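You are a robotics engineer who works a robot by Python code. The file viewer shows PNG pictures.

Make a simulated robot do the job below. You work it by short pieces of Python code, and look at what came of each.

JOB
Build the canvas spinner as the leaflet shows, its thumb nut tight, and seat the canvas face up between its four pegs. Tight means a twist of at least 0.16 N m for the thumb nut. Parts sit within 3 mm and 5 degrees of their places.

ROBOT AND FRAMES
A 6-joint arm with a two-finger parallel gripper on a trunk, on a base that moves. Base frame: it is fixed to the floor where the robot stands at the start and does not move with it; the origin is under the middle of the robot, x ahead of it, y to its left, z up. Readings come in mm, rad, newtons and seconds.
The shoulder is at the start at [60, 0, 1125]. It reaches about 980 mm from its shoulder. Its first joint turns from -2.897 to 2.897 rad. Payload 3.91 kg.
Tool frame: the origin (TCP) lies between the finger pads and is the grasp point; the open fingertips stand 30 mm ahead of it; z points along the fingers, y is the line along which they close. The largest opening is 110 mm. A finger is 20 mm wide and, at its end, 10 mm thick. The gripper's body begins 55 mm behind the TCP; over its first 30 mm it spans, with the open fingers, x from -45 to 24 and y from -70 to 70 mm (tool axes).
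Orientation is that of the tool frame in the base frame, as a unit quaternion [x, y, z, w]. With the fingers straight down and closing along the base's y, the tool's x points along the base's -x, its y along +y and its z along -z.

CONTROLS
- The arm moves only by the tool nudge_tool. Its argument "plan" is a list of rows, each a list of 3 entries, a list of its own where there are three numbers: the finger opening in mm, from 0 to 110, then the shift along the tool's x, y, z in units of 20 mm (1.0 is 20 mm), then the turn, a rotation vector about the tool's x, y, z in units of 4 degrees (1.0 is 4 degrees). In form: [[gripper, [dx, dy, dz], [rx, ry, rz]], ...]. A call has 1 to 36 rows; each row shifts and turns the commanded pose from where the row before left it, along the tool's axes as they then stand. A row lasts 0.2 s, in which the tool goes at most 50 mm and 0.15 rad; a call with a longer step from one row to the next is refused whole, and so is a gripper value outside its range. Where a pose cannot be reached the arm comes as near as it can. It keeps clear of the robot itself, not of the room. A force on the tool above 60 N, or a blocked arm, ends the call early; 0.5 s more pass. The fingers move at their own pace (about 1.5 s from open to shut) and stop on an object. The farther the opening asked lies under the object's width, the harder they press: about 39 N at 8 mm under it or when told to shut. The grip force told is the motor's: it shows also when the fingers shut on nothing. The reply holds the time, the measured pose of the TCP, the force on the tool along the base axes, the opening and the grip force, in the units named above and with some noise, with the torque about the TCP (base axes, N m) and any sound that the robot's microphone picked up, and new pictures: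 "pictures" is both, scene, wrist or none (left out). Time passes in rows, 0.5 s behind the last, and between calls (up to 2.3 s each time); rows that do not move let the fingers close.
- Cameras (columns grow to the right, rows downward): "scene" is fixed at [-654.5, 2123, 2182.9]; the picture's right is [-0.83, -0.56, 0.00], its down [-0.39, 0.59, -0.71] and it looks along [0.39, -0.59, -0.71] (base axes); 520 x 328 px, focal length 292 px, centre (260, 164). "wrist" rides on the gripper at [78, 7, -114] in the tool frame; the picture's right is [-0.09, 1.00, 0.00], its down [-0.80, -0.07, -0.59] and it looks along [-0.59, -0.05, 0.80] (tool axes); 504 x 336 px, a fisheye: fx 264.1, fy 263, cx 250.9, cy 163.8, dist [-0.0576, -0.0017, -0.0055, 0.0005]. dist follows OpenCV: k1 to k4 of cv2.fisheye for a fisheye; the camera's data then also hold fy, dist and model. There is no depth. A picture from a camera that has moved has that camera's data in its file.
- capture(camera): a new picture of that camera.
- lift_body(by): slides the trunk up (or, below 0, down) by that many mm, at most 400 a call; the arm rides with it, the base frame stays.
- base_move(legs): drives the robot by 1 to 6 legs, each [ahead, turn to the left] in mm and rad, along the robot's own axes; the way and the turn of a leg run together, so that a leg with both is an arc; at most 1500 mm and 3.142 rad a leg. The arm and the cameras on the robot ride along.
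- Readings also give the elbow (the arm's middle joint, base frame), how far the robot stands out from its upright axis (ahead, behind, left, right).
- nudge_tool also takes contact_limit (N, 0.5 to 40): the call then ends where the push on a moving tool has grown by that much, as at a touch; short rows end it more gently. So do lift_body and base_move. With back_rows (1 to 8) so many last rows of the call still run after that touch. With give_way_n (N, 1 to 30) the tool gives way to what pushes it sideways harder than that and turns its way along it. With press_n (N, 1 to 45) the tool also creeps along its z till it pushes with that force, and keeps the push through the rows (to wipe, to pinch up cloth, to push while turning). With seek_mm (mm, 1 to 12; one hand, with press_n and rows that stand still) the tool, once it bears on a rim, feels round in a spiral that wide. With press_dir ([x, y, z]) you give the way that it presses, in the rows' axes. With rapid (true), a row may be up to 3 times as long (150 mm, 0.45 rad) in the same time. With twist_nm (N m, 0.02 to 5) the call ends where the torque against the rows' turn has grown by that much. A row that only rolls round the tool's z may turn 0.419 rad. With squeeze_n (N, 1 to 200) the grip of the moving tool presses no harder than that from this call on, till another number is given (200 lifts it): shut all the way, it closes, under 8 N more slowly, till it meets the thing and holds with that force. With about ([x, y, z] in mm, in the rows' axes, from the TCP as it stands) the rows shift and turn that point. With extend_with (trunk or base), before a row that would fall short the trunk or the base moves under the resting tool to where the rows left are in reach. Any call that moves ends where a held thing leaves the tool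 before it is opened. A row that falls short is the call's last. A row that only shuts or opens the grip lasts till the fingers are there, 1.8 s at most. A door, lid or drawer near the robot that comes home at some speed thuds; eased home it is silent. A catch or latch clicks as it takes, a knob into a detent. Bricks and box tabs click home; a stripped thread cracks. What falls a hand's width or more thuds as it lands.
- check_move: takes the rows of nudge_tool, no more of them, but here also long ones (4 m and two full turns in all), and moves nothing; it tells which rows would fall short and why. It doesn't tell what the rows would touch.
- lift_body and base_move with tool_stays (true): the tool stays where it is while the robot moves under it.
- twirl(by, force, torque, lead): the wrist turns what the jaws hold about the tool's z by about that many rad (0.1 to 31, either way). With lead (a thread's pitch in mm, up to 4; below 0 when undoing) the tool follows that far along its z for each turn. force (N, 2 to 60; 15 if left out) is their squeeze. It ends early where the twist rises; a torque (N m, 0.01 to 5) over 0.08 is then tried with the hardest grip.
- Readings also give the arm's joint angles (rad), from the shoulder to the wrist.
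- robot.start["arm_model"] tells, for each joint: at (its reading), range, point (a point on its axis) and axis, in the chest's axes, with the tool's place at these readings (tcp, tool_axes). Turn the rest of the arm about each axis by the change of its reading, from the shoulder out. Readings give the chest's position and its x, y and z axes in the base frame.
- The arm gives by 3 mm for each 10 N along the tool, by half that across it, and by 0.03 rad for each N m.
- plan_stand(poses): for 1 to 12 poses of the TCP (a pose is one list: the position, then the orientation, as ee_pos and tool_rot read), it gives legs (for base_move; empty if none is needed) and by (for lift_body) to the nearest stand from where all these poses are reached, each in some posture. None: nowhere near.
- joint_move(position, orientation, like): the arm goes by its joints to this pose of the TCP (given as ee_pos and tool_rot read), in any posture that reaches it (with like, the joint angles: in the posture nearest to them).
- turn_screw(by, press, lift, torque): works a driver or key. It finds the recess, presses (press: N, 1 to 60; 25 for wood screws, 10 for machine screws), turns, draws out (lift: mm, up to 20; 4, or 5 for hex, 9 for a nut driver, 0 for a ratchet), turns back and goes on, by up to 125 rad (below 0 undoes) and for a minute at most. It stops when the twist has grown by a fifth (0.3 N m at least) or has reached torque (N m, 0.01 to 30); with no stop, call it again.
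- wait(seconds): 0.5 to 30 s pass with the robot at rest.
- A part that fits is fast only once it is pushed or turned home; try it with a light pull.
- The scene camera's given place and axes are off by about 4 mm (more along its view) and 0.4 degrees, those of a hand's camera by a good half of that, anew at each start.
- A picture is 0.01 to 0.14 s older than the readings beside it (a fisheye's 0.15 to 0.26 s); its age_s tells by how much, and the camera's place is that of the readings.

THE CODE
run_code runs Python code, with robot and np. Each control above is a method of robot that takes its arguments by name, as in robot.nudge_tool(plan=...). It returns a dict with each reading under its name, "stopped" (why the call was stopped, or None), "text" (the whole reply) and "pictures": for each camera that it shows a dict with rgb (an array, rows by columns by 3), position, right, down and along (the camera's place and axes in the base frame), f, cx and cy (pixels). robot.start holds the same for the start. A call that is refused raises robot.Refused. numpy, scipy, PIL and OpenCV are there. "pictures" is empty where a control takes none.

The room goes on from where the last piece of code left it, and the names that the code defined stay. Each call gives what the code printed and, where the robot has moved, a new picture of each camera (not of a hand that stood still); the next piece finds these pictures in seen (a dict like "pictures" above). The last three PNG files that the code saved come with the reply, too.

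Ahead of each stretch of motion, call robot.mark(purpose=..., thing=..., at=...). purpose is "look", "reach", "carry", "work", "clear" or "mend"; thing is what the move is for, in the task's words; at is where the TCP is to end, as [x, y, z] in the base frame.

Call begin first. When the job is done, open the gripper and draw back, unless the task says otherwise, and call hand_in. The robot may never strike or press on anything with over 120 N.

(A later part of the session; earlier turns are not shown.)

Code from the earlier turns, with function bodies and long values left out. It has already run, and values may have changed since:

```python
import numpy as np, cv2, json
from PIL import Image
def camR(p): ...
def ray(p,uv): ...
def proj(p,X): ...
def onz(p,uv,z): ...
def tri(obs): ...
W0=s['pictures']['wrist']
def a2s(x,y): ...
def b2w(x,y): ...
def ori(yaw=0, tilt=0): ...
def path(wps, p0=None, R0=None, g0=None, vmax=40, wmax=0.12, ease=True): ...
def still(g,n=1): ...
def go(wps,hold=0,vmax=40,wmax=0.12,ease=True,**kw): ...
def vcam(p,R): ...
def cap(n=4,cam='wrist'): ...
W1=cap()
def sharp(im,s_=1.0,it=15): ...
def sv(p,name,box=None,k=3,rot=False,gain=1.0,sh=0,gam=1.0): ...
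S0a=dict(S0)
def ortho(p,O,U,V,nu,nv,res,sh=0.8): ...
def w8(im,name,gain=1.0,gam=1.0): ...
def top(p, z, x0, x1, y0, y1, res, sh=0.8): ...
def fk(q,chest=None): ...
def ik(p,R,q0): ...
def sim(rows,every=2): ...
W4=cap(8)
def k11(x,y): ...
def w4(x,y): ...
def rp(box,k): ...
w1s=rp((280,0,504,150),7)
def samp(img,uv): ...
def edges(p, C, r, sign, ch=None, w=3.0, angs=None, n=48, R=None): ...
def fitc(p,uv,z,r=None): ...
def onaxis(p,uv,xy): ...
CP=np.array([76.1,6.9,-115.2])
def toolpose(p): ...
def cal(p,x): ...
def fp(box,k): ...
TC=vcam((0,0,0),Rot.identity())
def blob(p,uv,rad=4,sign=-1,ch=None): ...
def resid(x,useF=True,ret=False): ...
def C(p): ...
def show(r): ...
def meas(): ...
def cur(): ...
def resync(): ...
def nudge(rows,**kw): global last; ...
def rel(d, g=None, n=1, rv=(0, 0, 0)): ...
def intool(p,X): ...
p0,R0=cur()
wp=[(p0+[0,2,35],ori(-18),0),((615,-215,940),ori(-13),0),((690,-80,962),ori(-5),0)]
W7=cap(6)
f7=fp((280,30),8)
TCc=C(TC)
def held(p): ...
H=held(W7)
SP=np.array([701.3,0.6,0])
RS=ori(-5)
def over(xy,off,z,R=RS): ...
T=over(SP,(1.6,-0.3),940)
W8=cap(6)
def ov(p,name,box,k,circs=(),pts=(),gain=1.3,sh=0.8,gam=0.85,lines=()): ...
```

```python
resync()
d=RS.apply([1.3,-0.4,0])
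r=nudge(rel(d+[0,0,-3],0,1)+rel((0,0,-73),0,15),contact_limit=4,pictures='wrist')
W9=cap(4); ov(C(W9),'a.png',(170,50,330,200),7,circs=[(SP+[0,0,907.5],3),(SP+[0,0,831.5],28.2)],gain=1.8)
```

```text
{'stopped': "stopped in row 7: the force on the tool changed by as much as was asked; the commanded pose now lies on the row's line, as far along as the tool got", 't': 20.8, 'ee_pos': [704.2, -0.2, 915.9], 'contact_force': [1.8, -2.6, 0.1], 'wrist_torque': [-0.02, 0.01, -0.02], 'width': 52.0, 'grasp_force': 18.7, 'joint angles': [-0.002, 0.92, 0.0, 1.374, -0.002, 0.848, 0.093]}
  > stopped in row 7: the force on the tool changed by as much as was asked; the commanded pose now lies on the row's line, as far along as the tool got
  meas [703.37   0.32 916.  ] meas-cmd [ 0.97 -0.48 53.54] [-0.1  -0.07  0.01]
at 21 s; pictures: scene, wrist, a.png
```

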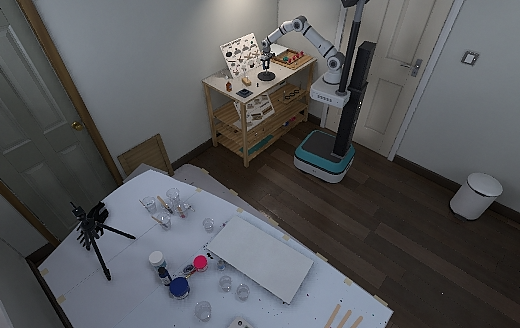

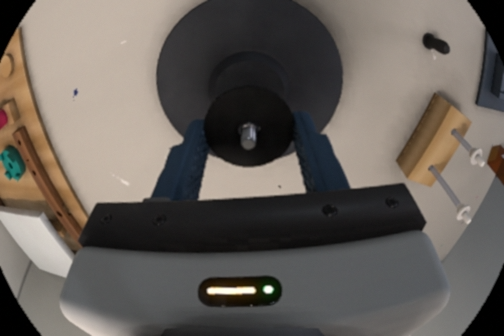

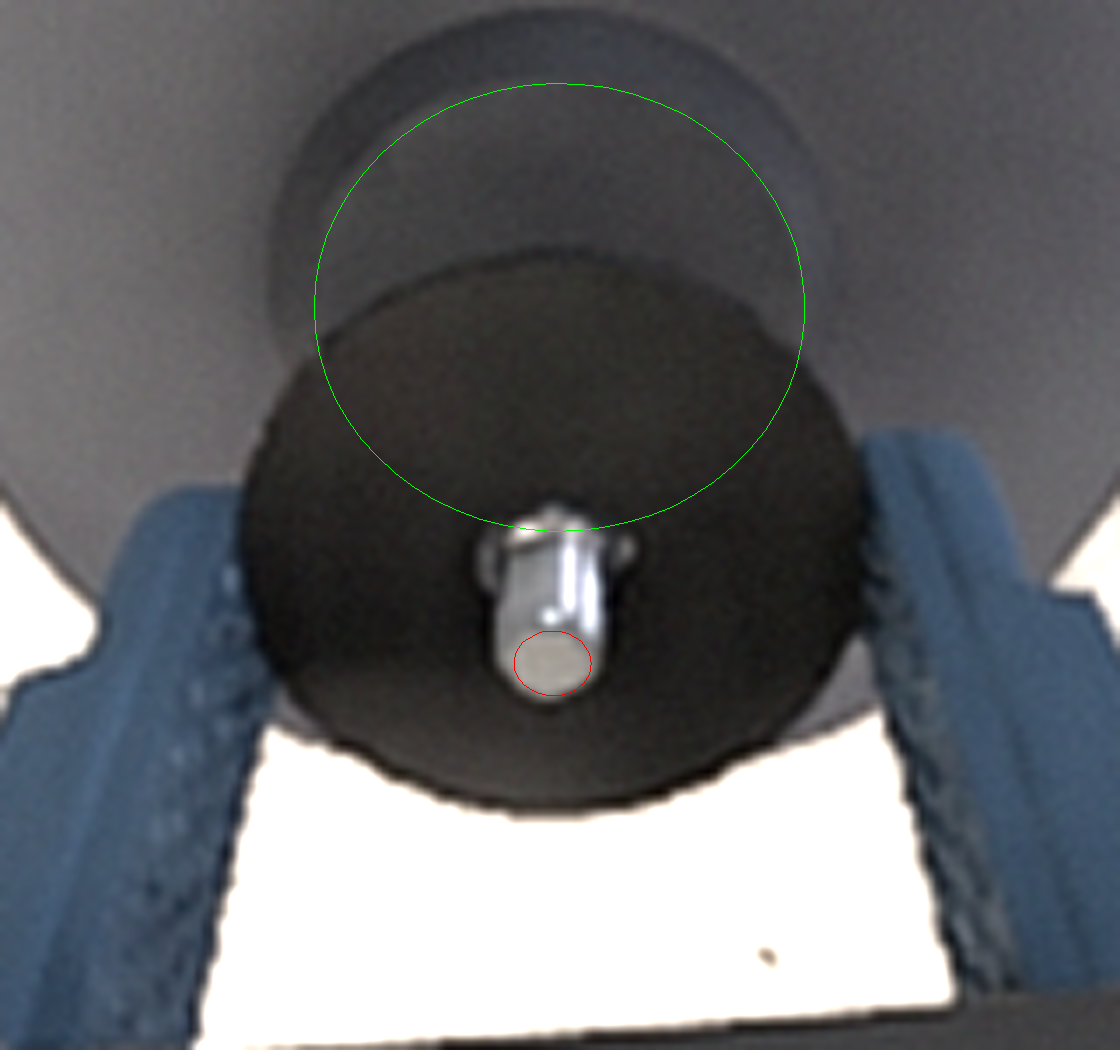

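```python
r=nudge(rel((0.2,-0.4,-2),0,1)+rel((0,0,-51),0,11),contact_limit=7,pictures='wrist')
W9=cap(4); ov(C(W9),'a.png',(170,50,330,200),7,circs=[(SP+[0,0,907.5],3),(SP+[0,0,831.5],28.2)],gain=1.8)
```

```text
{'stopped': "stopped in row 12: the force on the tool changed by as much as was asked; the commanded pose now lies on the row's line, as far along as the tool got", 't': 24.1, 'ee_pos': [703.5, 0.1, 865.8], 'contact_force': [-0.5, -1.0, 1.8], 'wrist_torque': [0.04, -0.04, -0.01], 'width': 52.0, 'grasp_force': 19.0, 'joint angles': [0.0, 1.004, 0.0, 1.361, 0.0, 0.777, 0.089]}
  > stopped in row 12: the force on the tool changed by as much as was asked; the commanded pose now lies on the row's line, as far along as the tool got
  meas [703.78   0.47 865.6 ] meas-cmd [0.21 0.55 2.6 ] [ 0.1   0.05 -0.02]
at 24 s; pictures: scene, wrist, a.png
```

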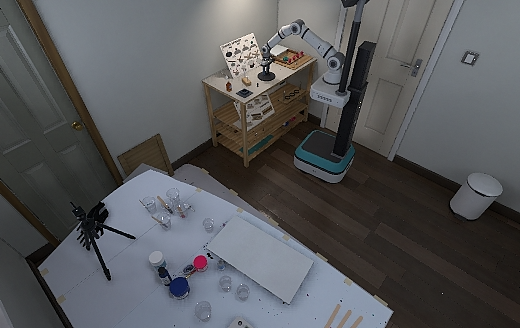

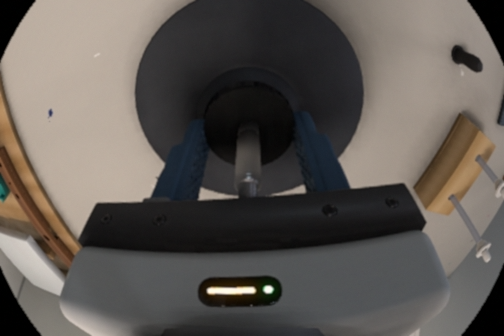

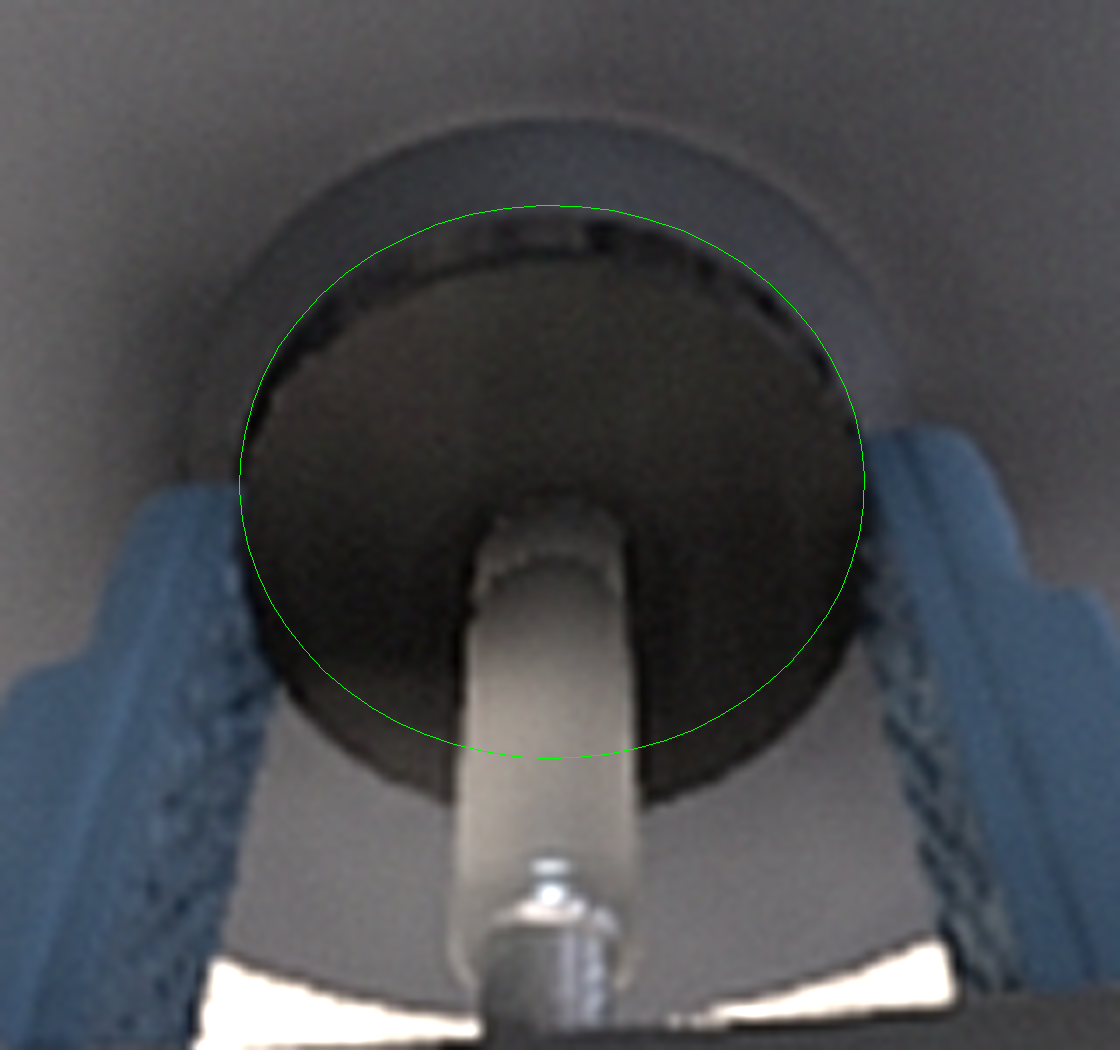

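```python
a=top(C(W0),830,590,760,280,460,0.25); b=top(C(W1),830,590,760,280,460,0.25); c=top(C(W8),830,590,760,280,460,0.25)
w8(np.hstack([a,b]),'a.png',1.8,0.75)
sv(W8,'b.png',box=(0,20,140,290),k=5,rot=True,gain=1.5,sh=0.8,gam=0.75)
sv(W7,'c.png',box=(0,130,140,270),k=9,rot=True,gain=1.5,sh=0.8,gam=0.75)
```

```text
at 24 s; pictures: a.png, b.png, c.png
```

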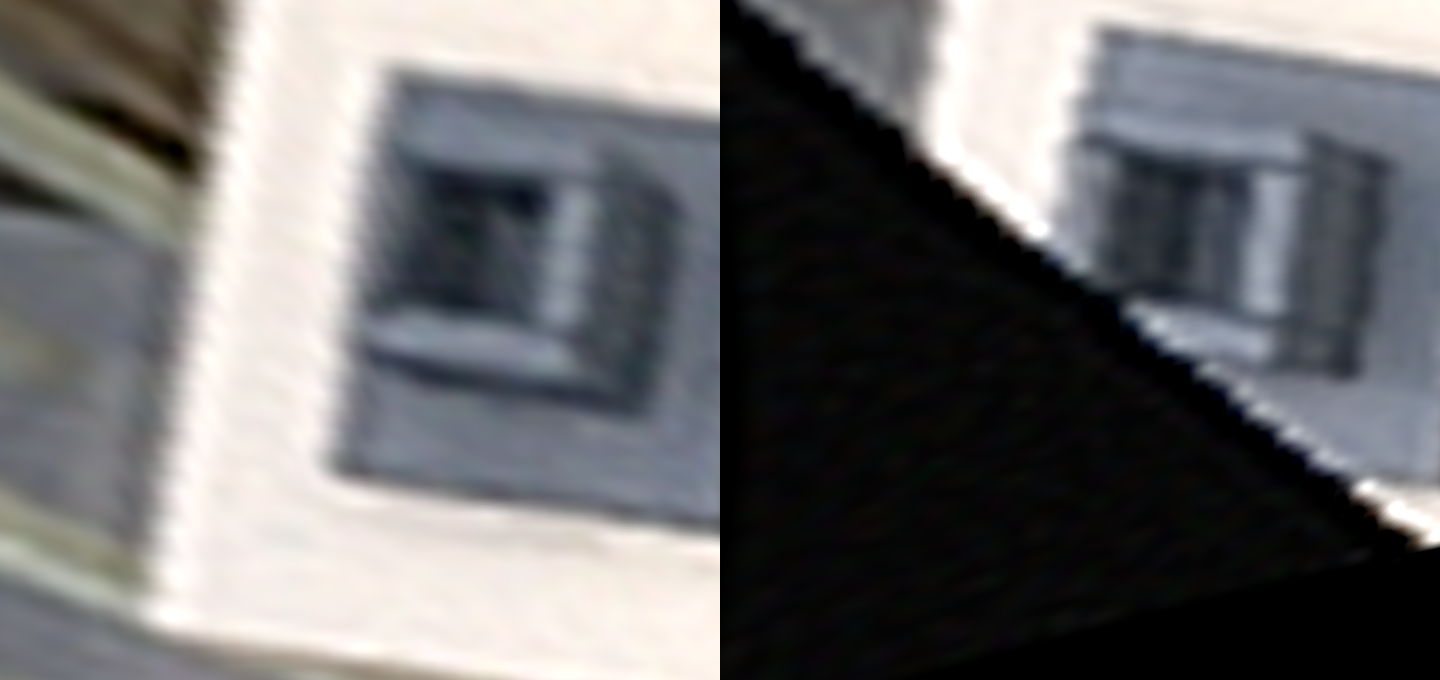

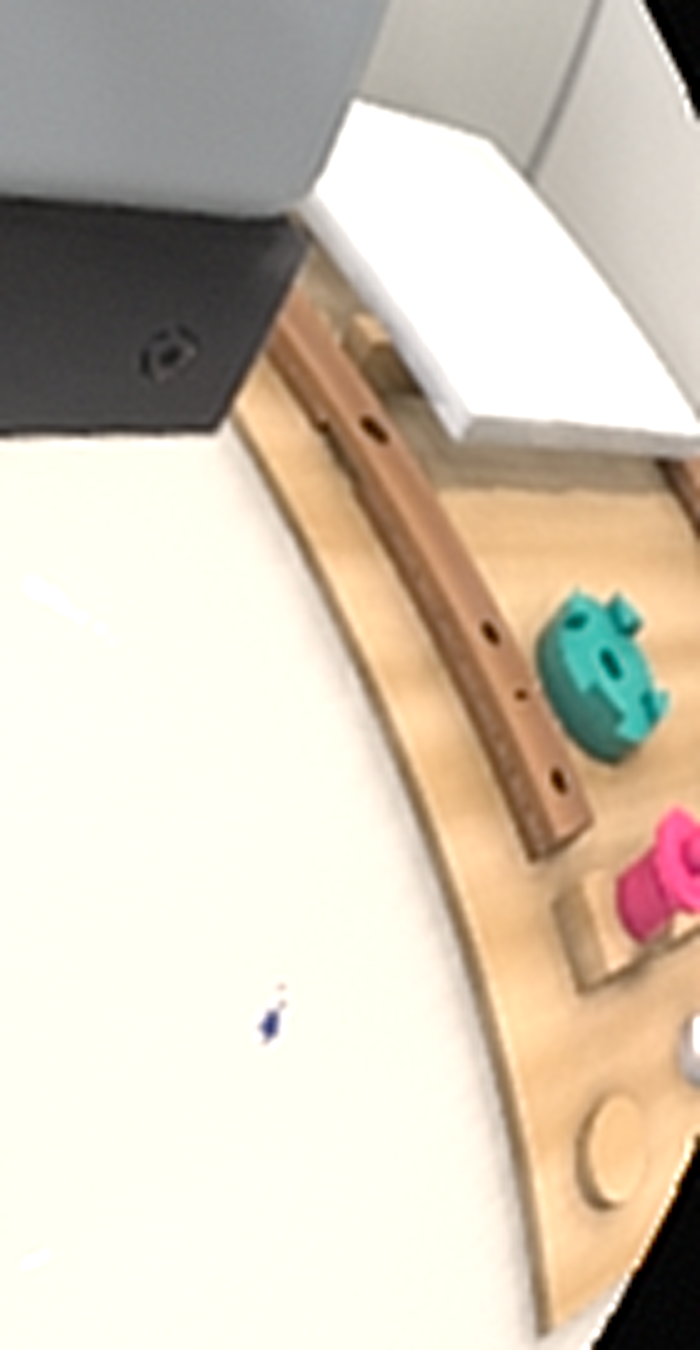

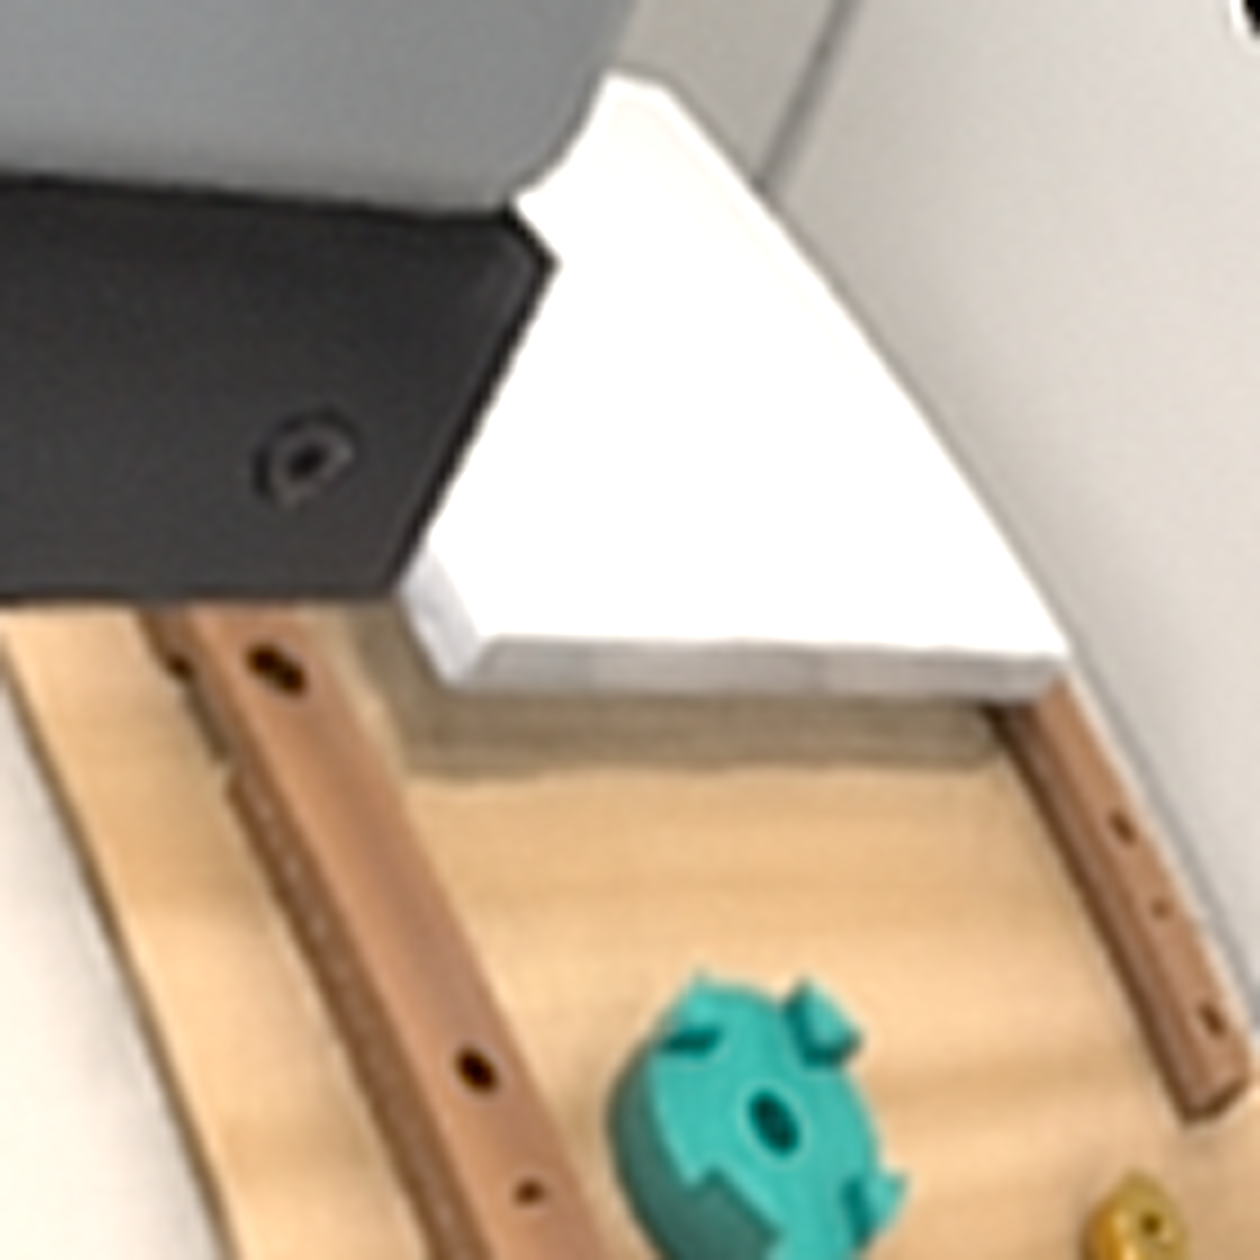

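```python
Rl=ori(-66,50); Tl=np.array([748,-145,868])-Rl.apply(CP); print(Tl,Tl+Rl.apply([0,0,30]))
p0,R0=cur()
wp=[(p0+[0,0,45],RS,70),(p0+[5,-12,95],ori(-9,3),80),((770,-170,955),ori(-42,28),90),(Tl,Rl,90)]
rows=path(wp); sim(rows)
print(proj(C(vcam(Tl,Rl)),[(807,-362,827),(1000,-380,827),(790,-560,827),(895,-470,810)]))
print(robot.check_move(plan=rows)['text'])
```

```text
[ 797.49 -273.11  852.25] [ 806.83 -294.11  832.96]
0 [704.   0. 879.] [-0.0, 0.98, 1.37, -0.0, 0.8, 0.09]
2 [706.  -5. 950.] [0.01, 0.86, 1.39, -0.01, 0.86, 0.13]
4 [719. -37. 960.] [0.04, 0.83, 1.42, -0.09, 0.75, 0.31]
6 [741. -89. 959.] [0.09, 0.85, 1.41, -0.23, 0.64, 0.54]
8 [ 762. -146.  957.] [0.14, 0.88, 1.37, -0.41, 0.55, 0.82]
10 [ 777. -192.  948.] [0.17, 0.94, 1.33, -0.72, 0.52, 1.21]
12 [ 788. -233.  910.] [0.18, 1.06, 1.25, -1.08, 0.58, 1.66]
14 [ 796. -267.  862.] [0.19, 1.22, 1.11, -1.29, 0.68, 1.95]
15 [ 797. -273.  852.] [0.19, 1.26, 1.08, -1.32, 0.71, 1.99]
[[222.1  138.2 ]
 [367.29 141.34]
 [181.18 161.57]
 [264.4  139.64]]
every row is in reach
at 24 s; pictures: scene, wrist
```

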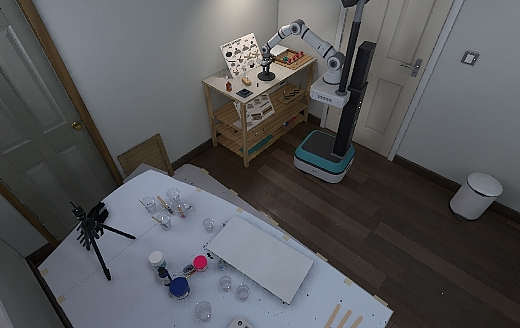

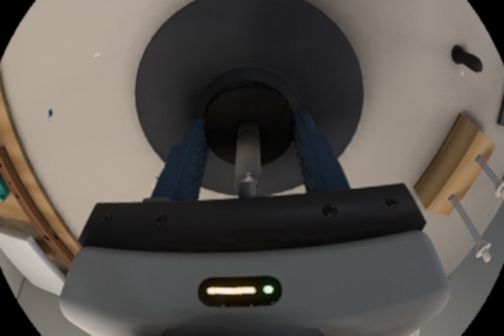

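```python
Rl=ori(-66,60); Tl=np.array([748,-130,866])-Rl.apply(CP); print(Tl,Tl+Rl.apply([0,0,30]))
robot.mark(purpose='clear',thing='black disc',at=[706,-10,955])
p0,R0=cur()
r=nudge(still(68,1)+path([(p0+[0,0,45],RS,72),(p0+[3,-8,88],ori(-7,1),80)],ease=False,vmax=30),squeeze_n=200,pictures='wrist')
Wd=cap(2)
robot.mark(purpose='look',thing='bearing (leaflet step 3)',at=[float(x) for x in Tl])
r=go([((770,-165,955),ori(-42,33),100),(Tl,Rl,100)],hold=1,pictures='wrist')
W10=cap(8); sv(W10,'a.png',box=(130,30,400,200),k=6,rot=True,gain=1.4,sh=0.8,gam=0.75); sv(Wd,'b.png',box=(170,20,330,200),k=5,gain=1.6,sh=0.8,gam=0.75)
sv(W10,'c.png',k=3,rot=True,gain=1.3,sh=0.8,gam=0.75)
```

```text
[ 797.75 -258.71  874.3 ] [ 808.32 -282.44  859.3 ]
{'stopped': None, 't': 25.8, 'ee_pos': [703.2, -5.3, 953.1], 'contact_force': [1.3, 0.2, -0.3], 'wrist_torque': [-0.05, 0.03, 0.01], 'width': 79.9, 'grasp_force': 0.0, 'joint angles': [0.007, 0.85, 0.0, 1.396, -0.003, 0.874, 0.117]}
  meas [702.45  -5.24 953.75] meas-cmd [-4.33  2.29  0.15] [-0.07 -0.25  0.05]
{'stopped': None, 't': 29.4, 'ee_pos': [795.9, -259.7, 875.4], 'contact_force': [0.0, 0.5, 0.8], 'wrist_torque': [-0.01, -0.01, -0.01], 'width': 100.0, 'grasp_force': 0.1, 'joint angles': [0.147, 1.229, 0.0, 1.159, -1.567, 0.819, 2.232]}
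  meas [ 795.79 -259.36  875.53] meas-cmd [-1.96 -0.65  1.22] [-0.03 -0.05  0.09]
at 29 s; pictures: scene, wrist, a.png, b.png, c.png
```

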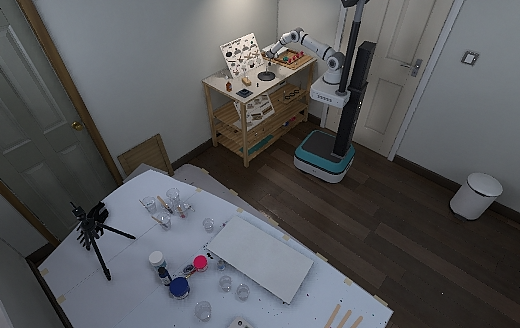

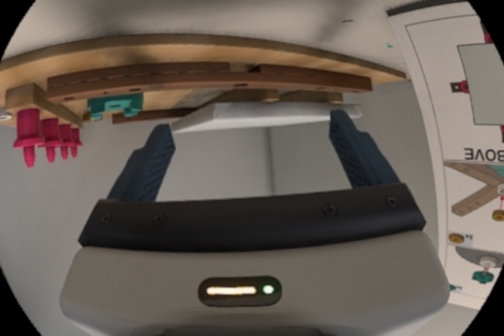

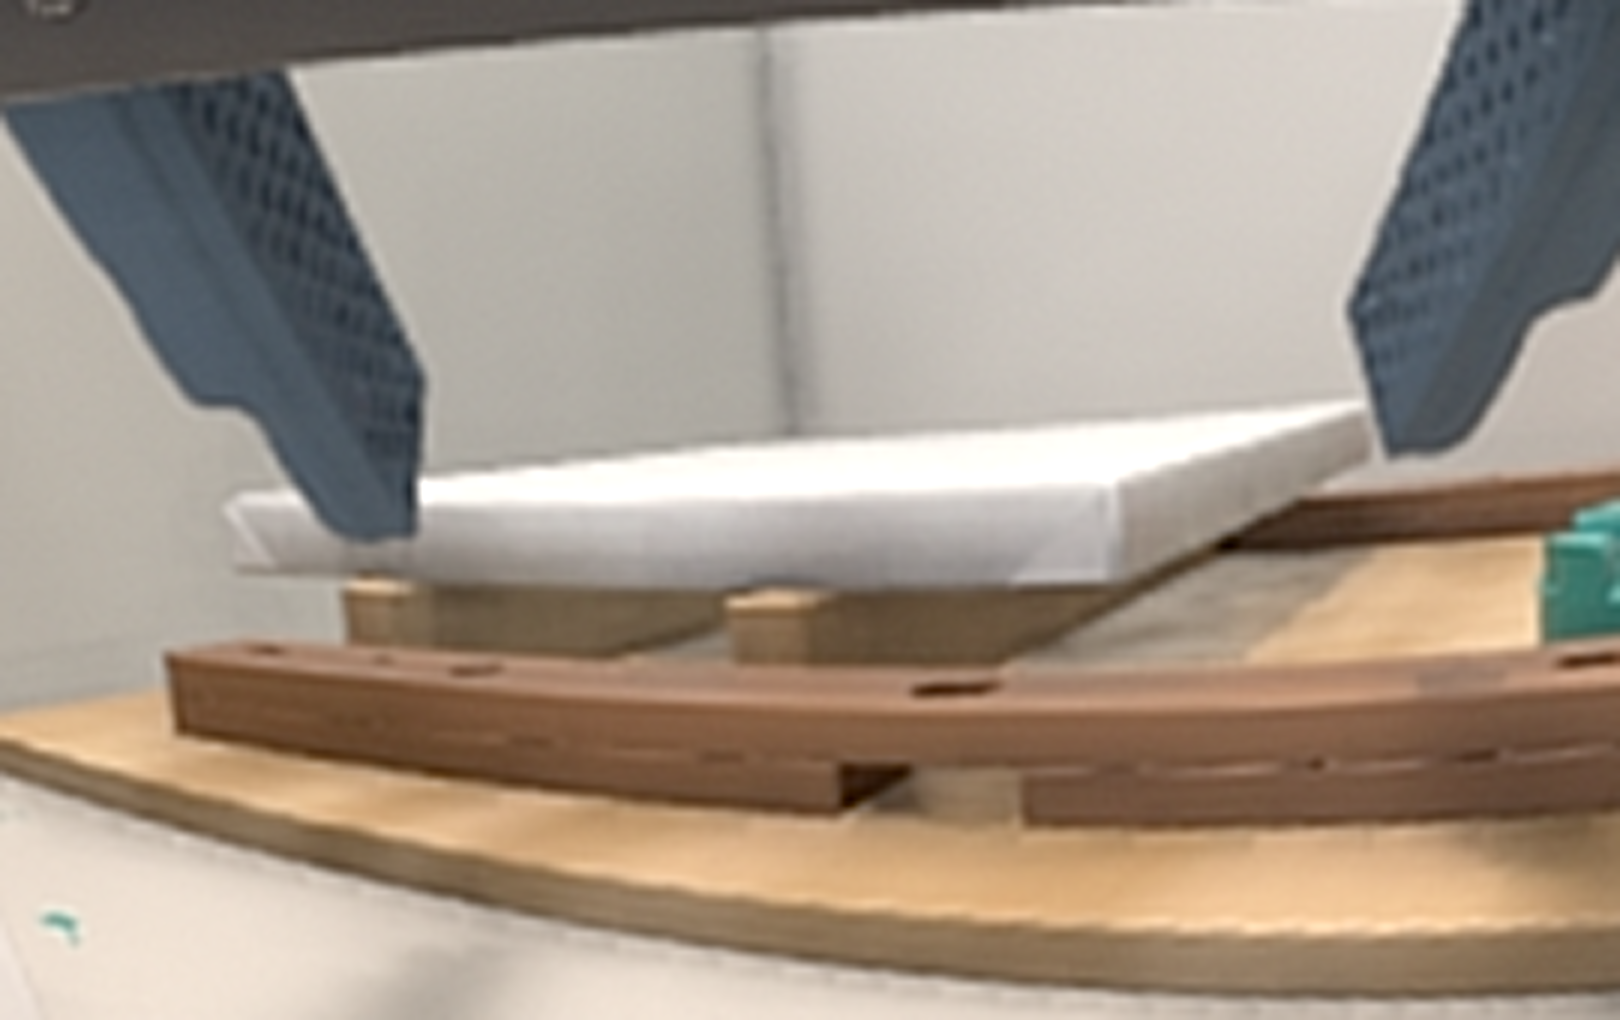

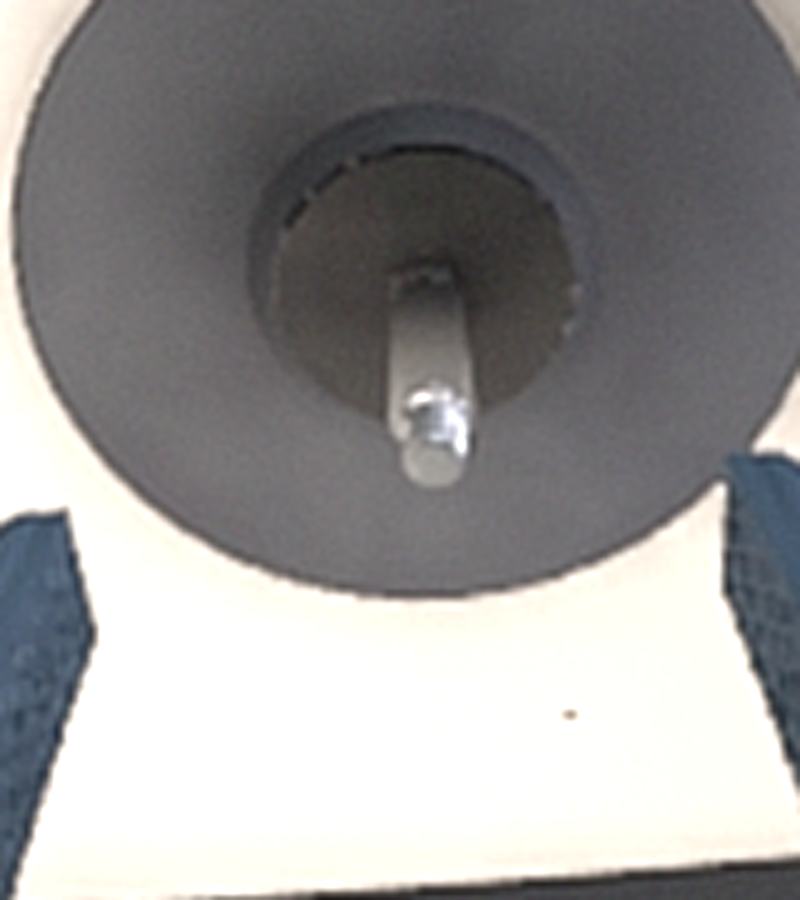

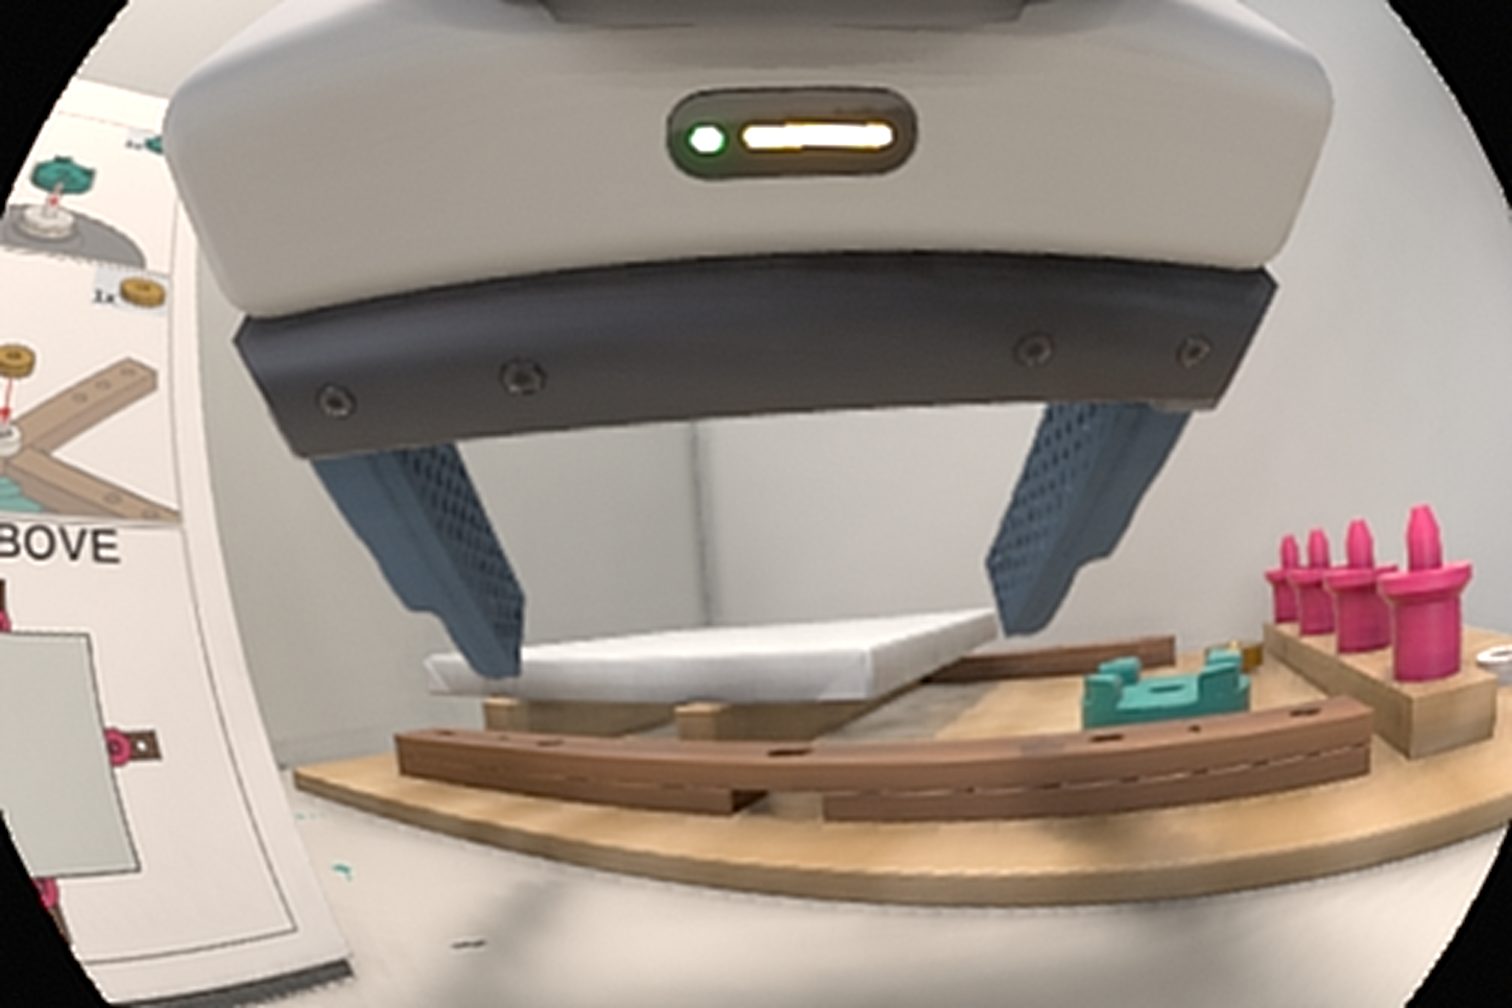

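```python
def enh(im):
    g=np.log(im.mean(2)+8); d=cv2.GaussianBlur(g,(0,0),1.5)-cv2.GaussianBlur(g,(0,0),18)
    return np.clip(128+d*900,0,255)
A=top(C(W1),804,480,860,-640,-230,0.55,sh=0); B=top(C(W0),804,480,860,-640,-230,0.55,sh=0); D=top(C(W7),804,480,860,-640,-230,0.55,sh=0); E=top(C(W4),804,480,860,-640,-230,0.55,sh=0)
Image.fromarray(np.vstack([np.hstack([enh(A),enh(B)]),np.hstack([enh(D),enh(E)])]).astype(np.uint8)).save('a.png')
sv(W10,'b.png',box=(420,30,504,310),k=5,rot=True,gain=1.1,sh=0.8)
sv(W10,'c.png',box=(0,60,160,180),k=10,rot=True,gain=1.4,sh=0.8,gam=0.8)
```

```text
code35:3: RuntimeWarning: invalid value encountered in log
  g=np.log(im.mean(2)+8); d=cv2.GaussianBlur(g,(0,0),1.5)-cv2.GaussianBlur(g,(0,0),18)
code35:6: RuntimeWarning: invalid value encountered in cast
  Image.fromarray(np.vstack([np.hstack([enh(A),enh(B)]),np.hstack([enh(D),enh(E)])]).astype(np.uint8)).save('a.png')
at 29 s; pictures: a.png, b.png, c.png
```

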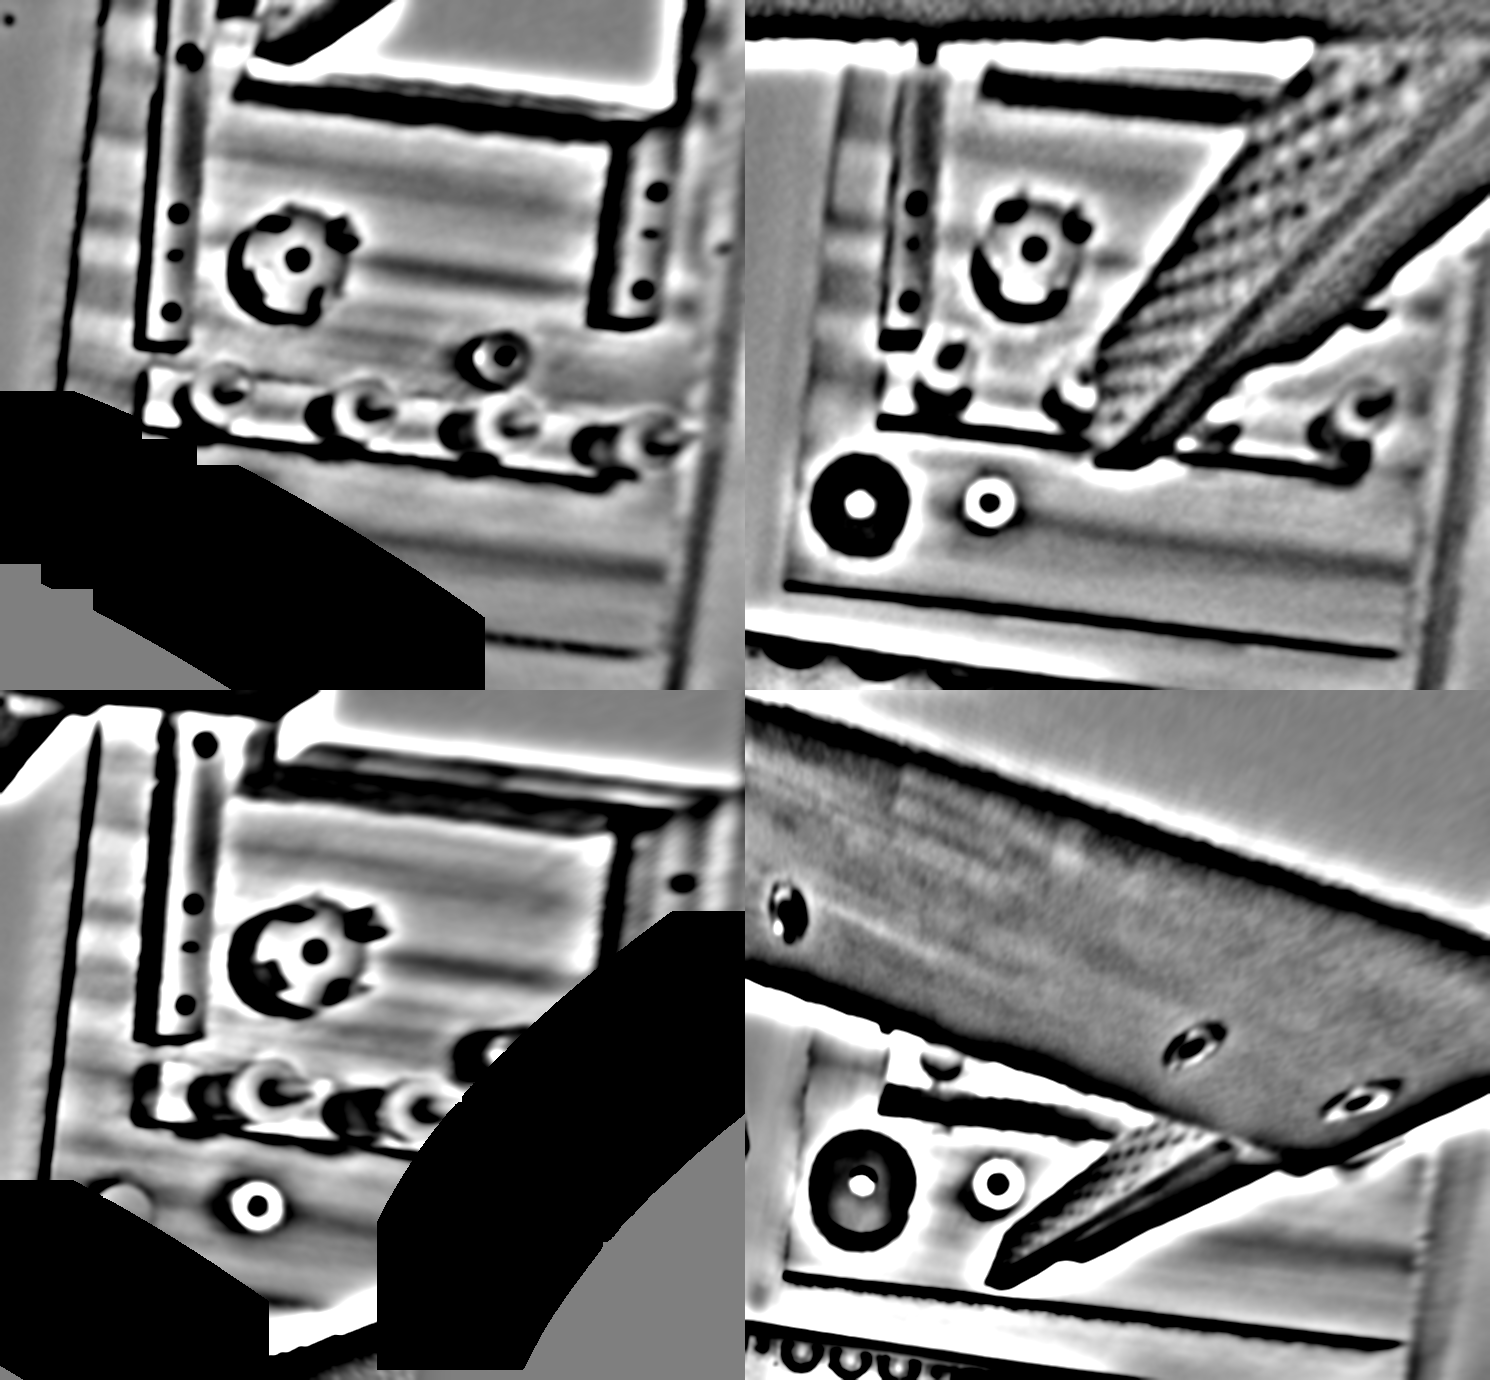

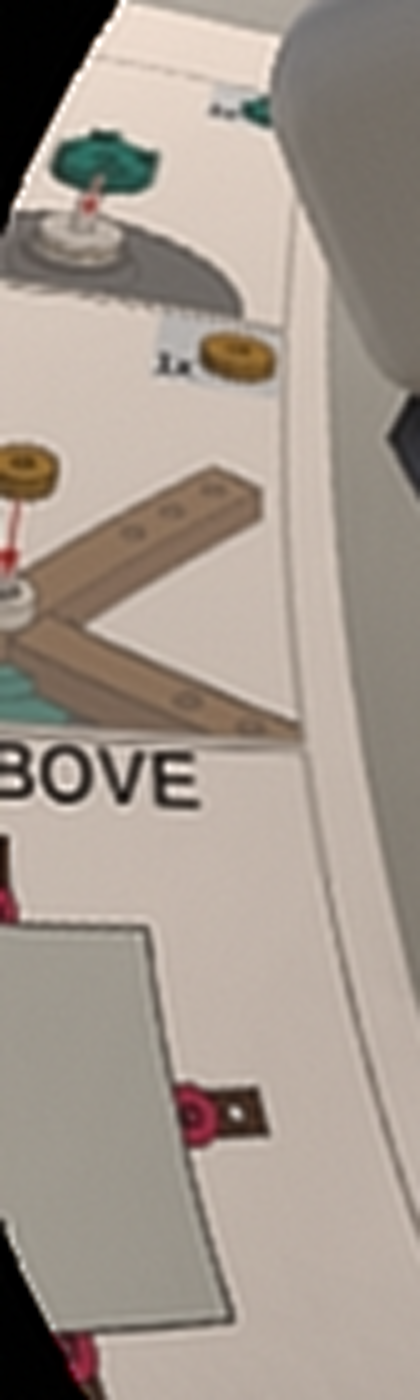

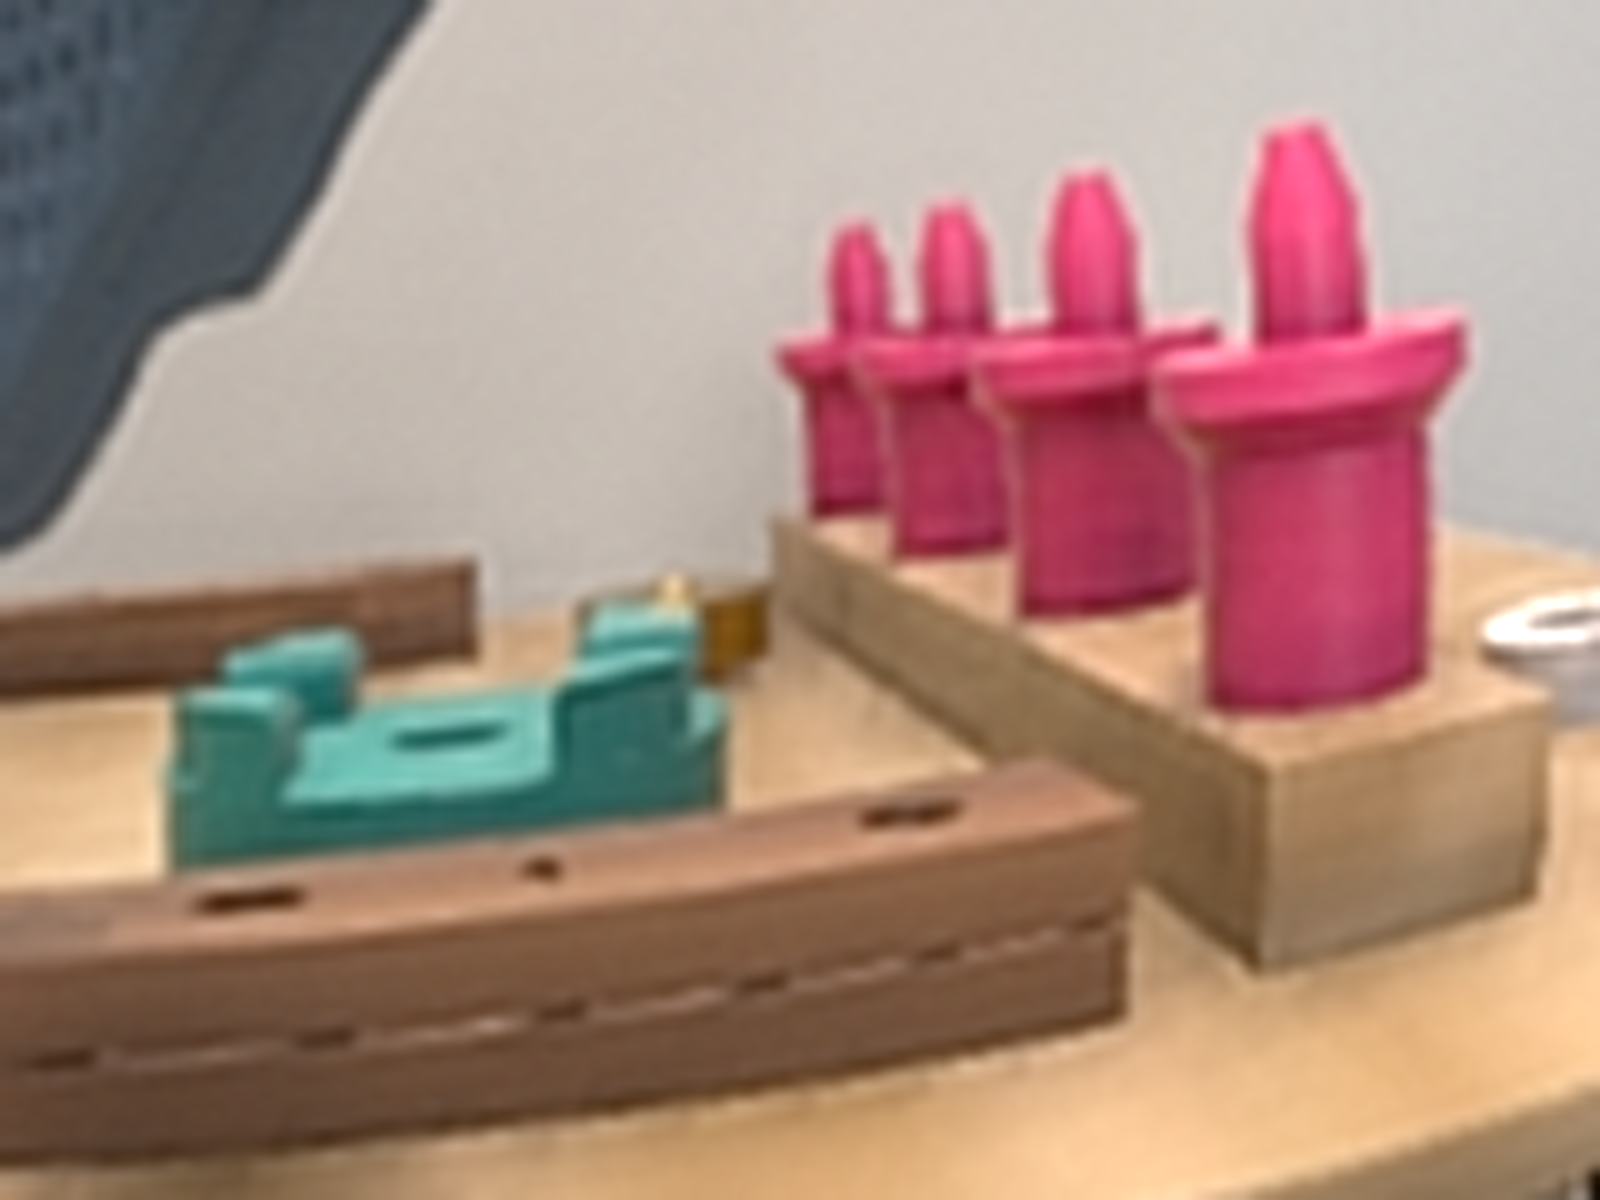

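```python
sv(S0a,'a.png',box=(135,235,265,328),k=11,gain=1.4,gam=1)
sv(S0a,'b.png',box=(60,165,230,250),k=9,gain=1.4,gam=1)
S2=cap(12,'scene')
d=np.abs(S2['rgb']-S0a['rgb']).max(2)
w8(cv2.resize(np.dstack([d]*3).astype(np.float32),None,fx=3,fy=3,interpolation=cv2.INTER_NEAREST),'c.png',6)
```

```text
at 29 s; pictures: a.png, b.png, c.png
```

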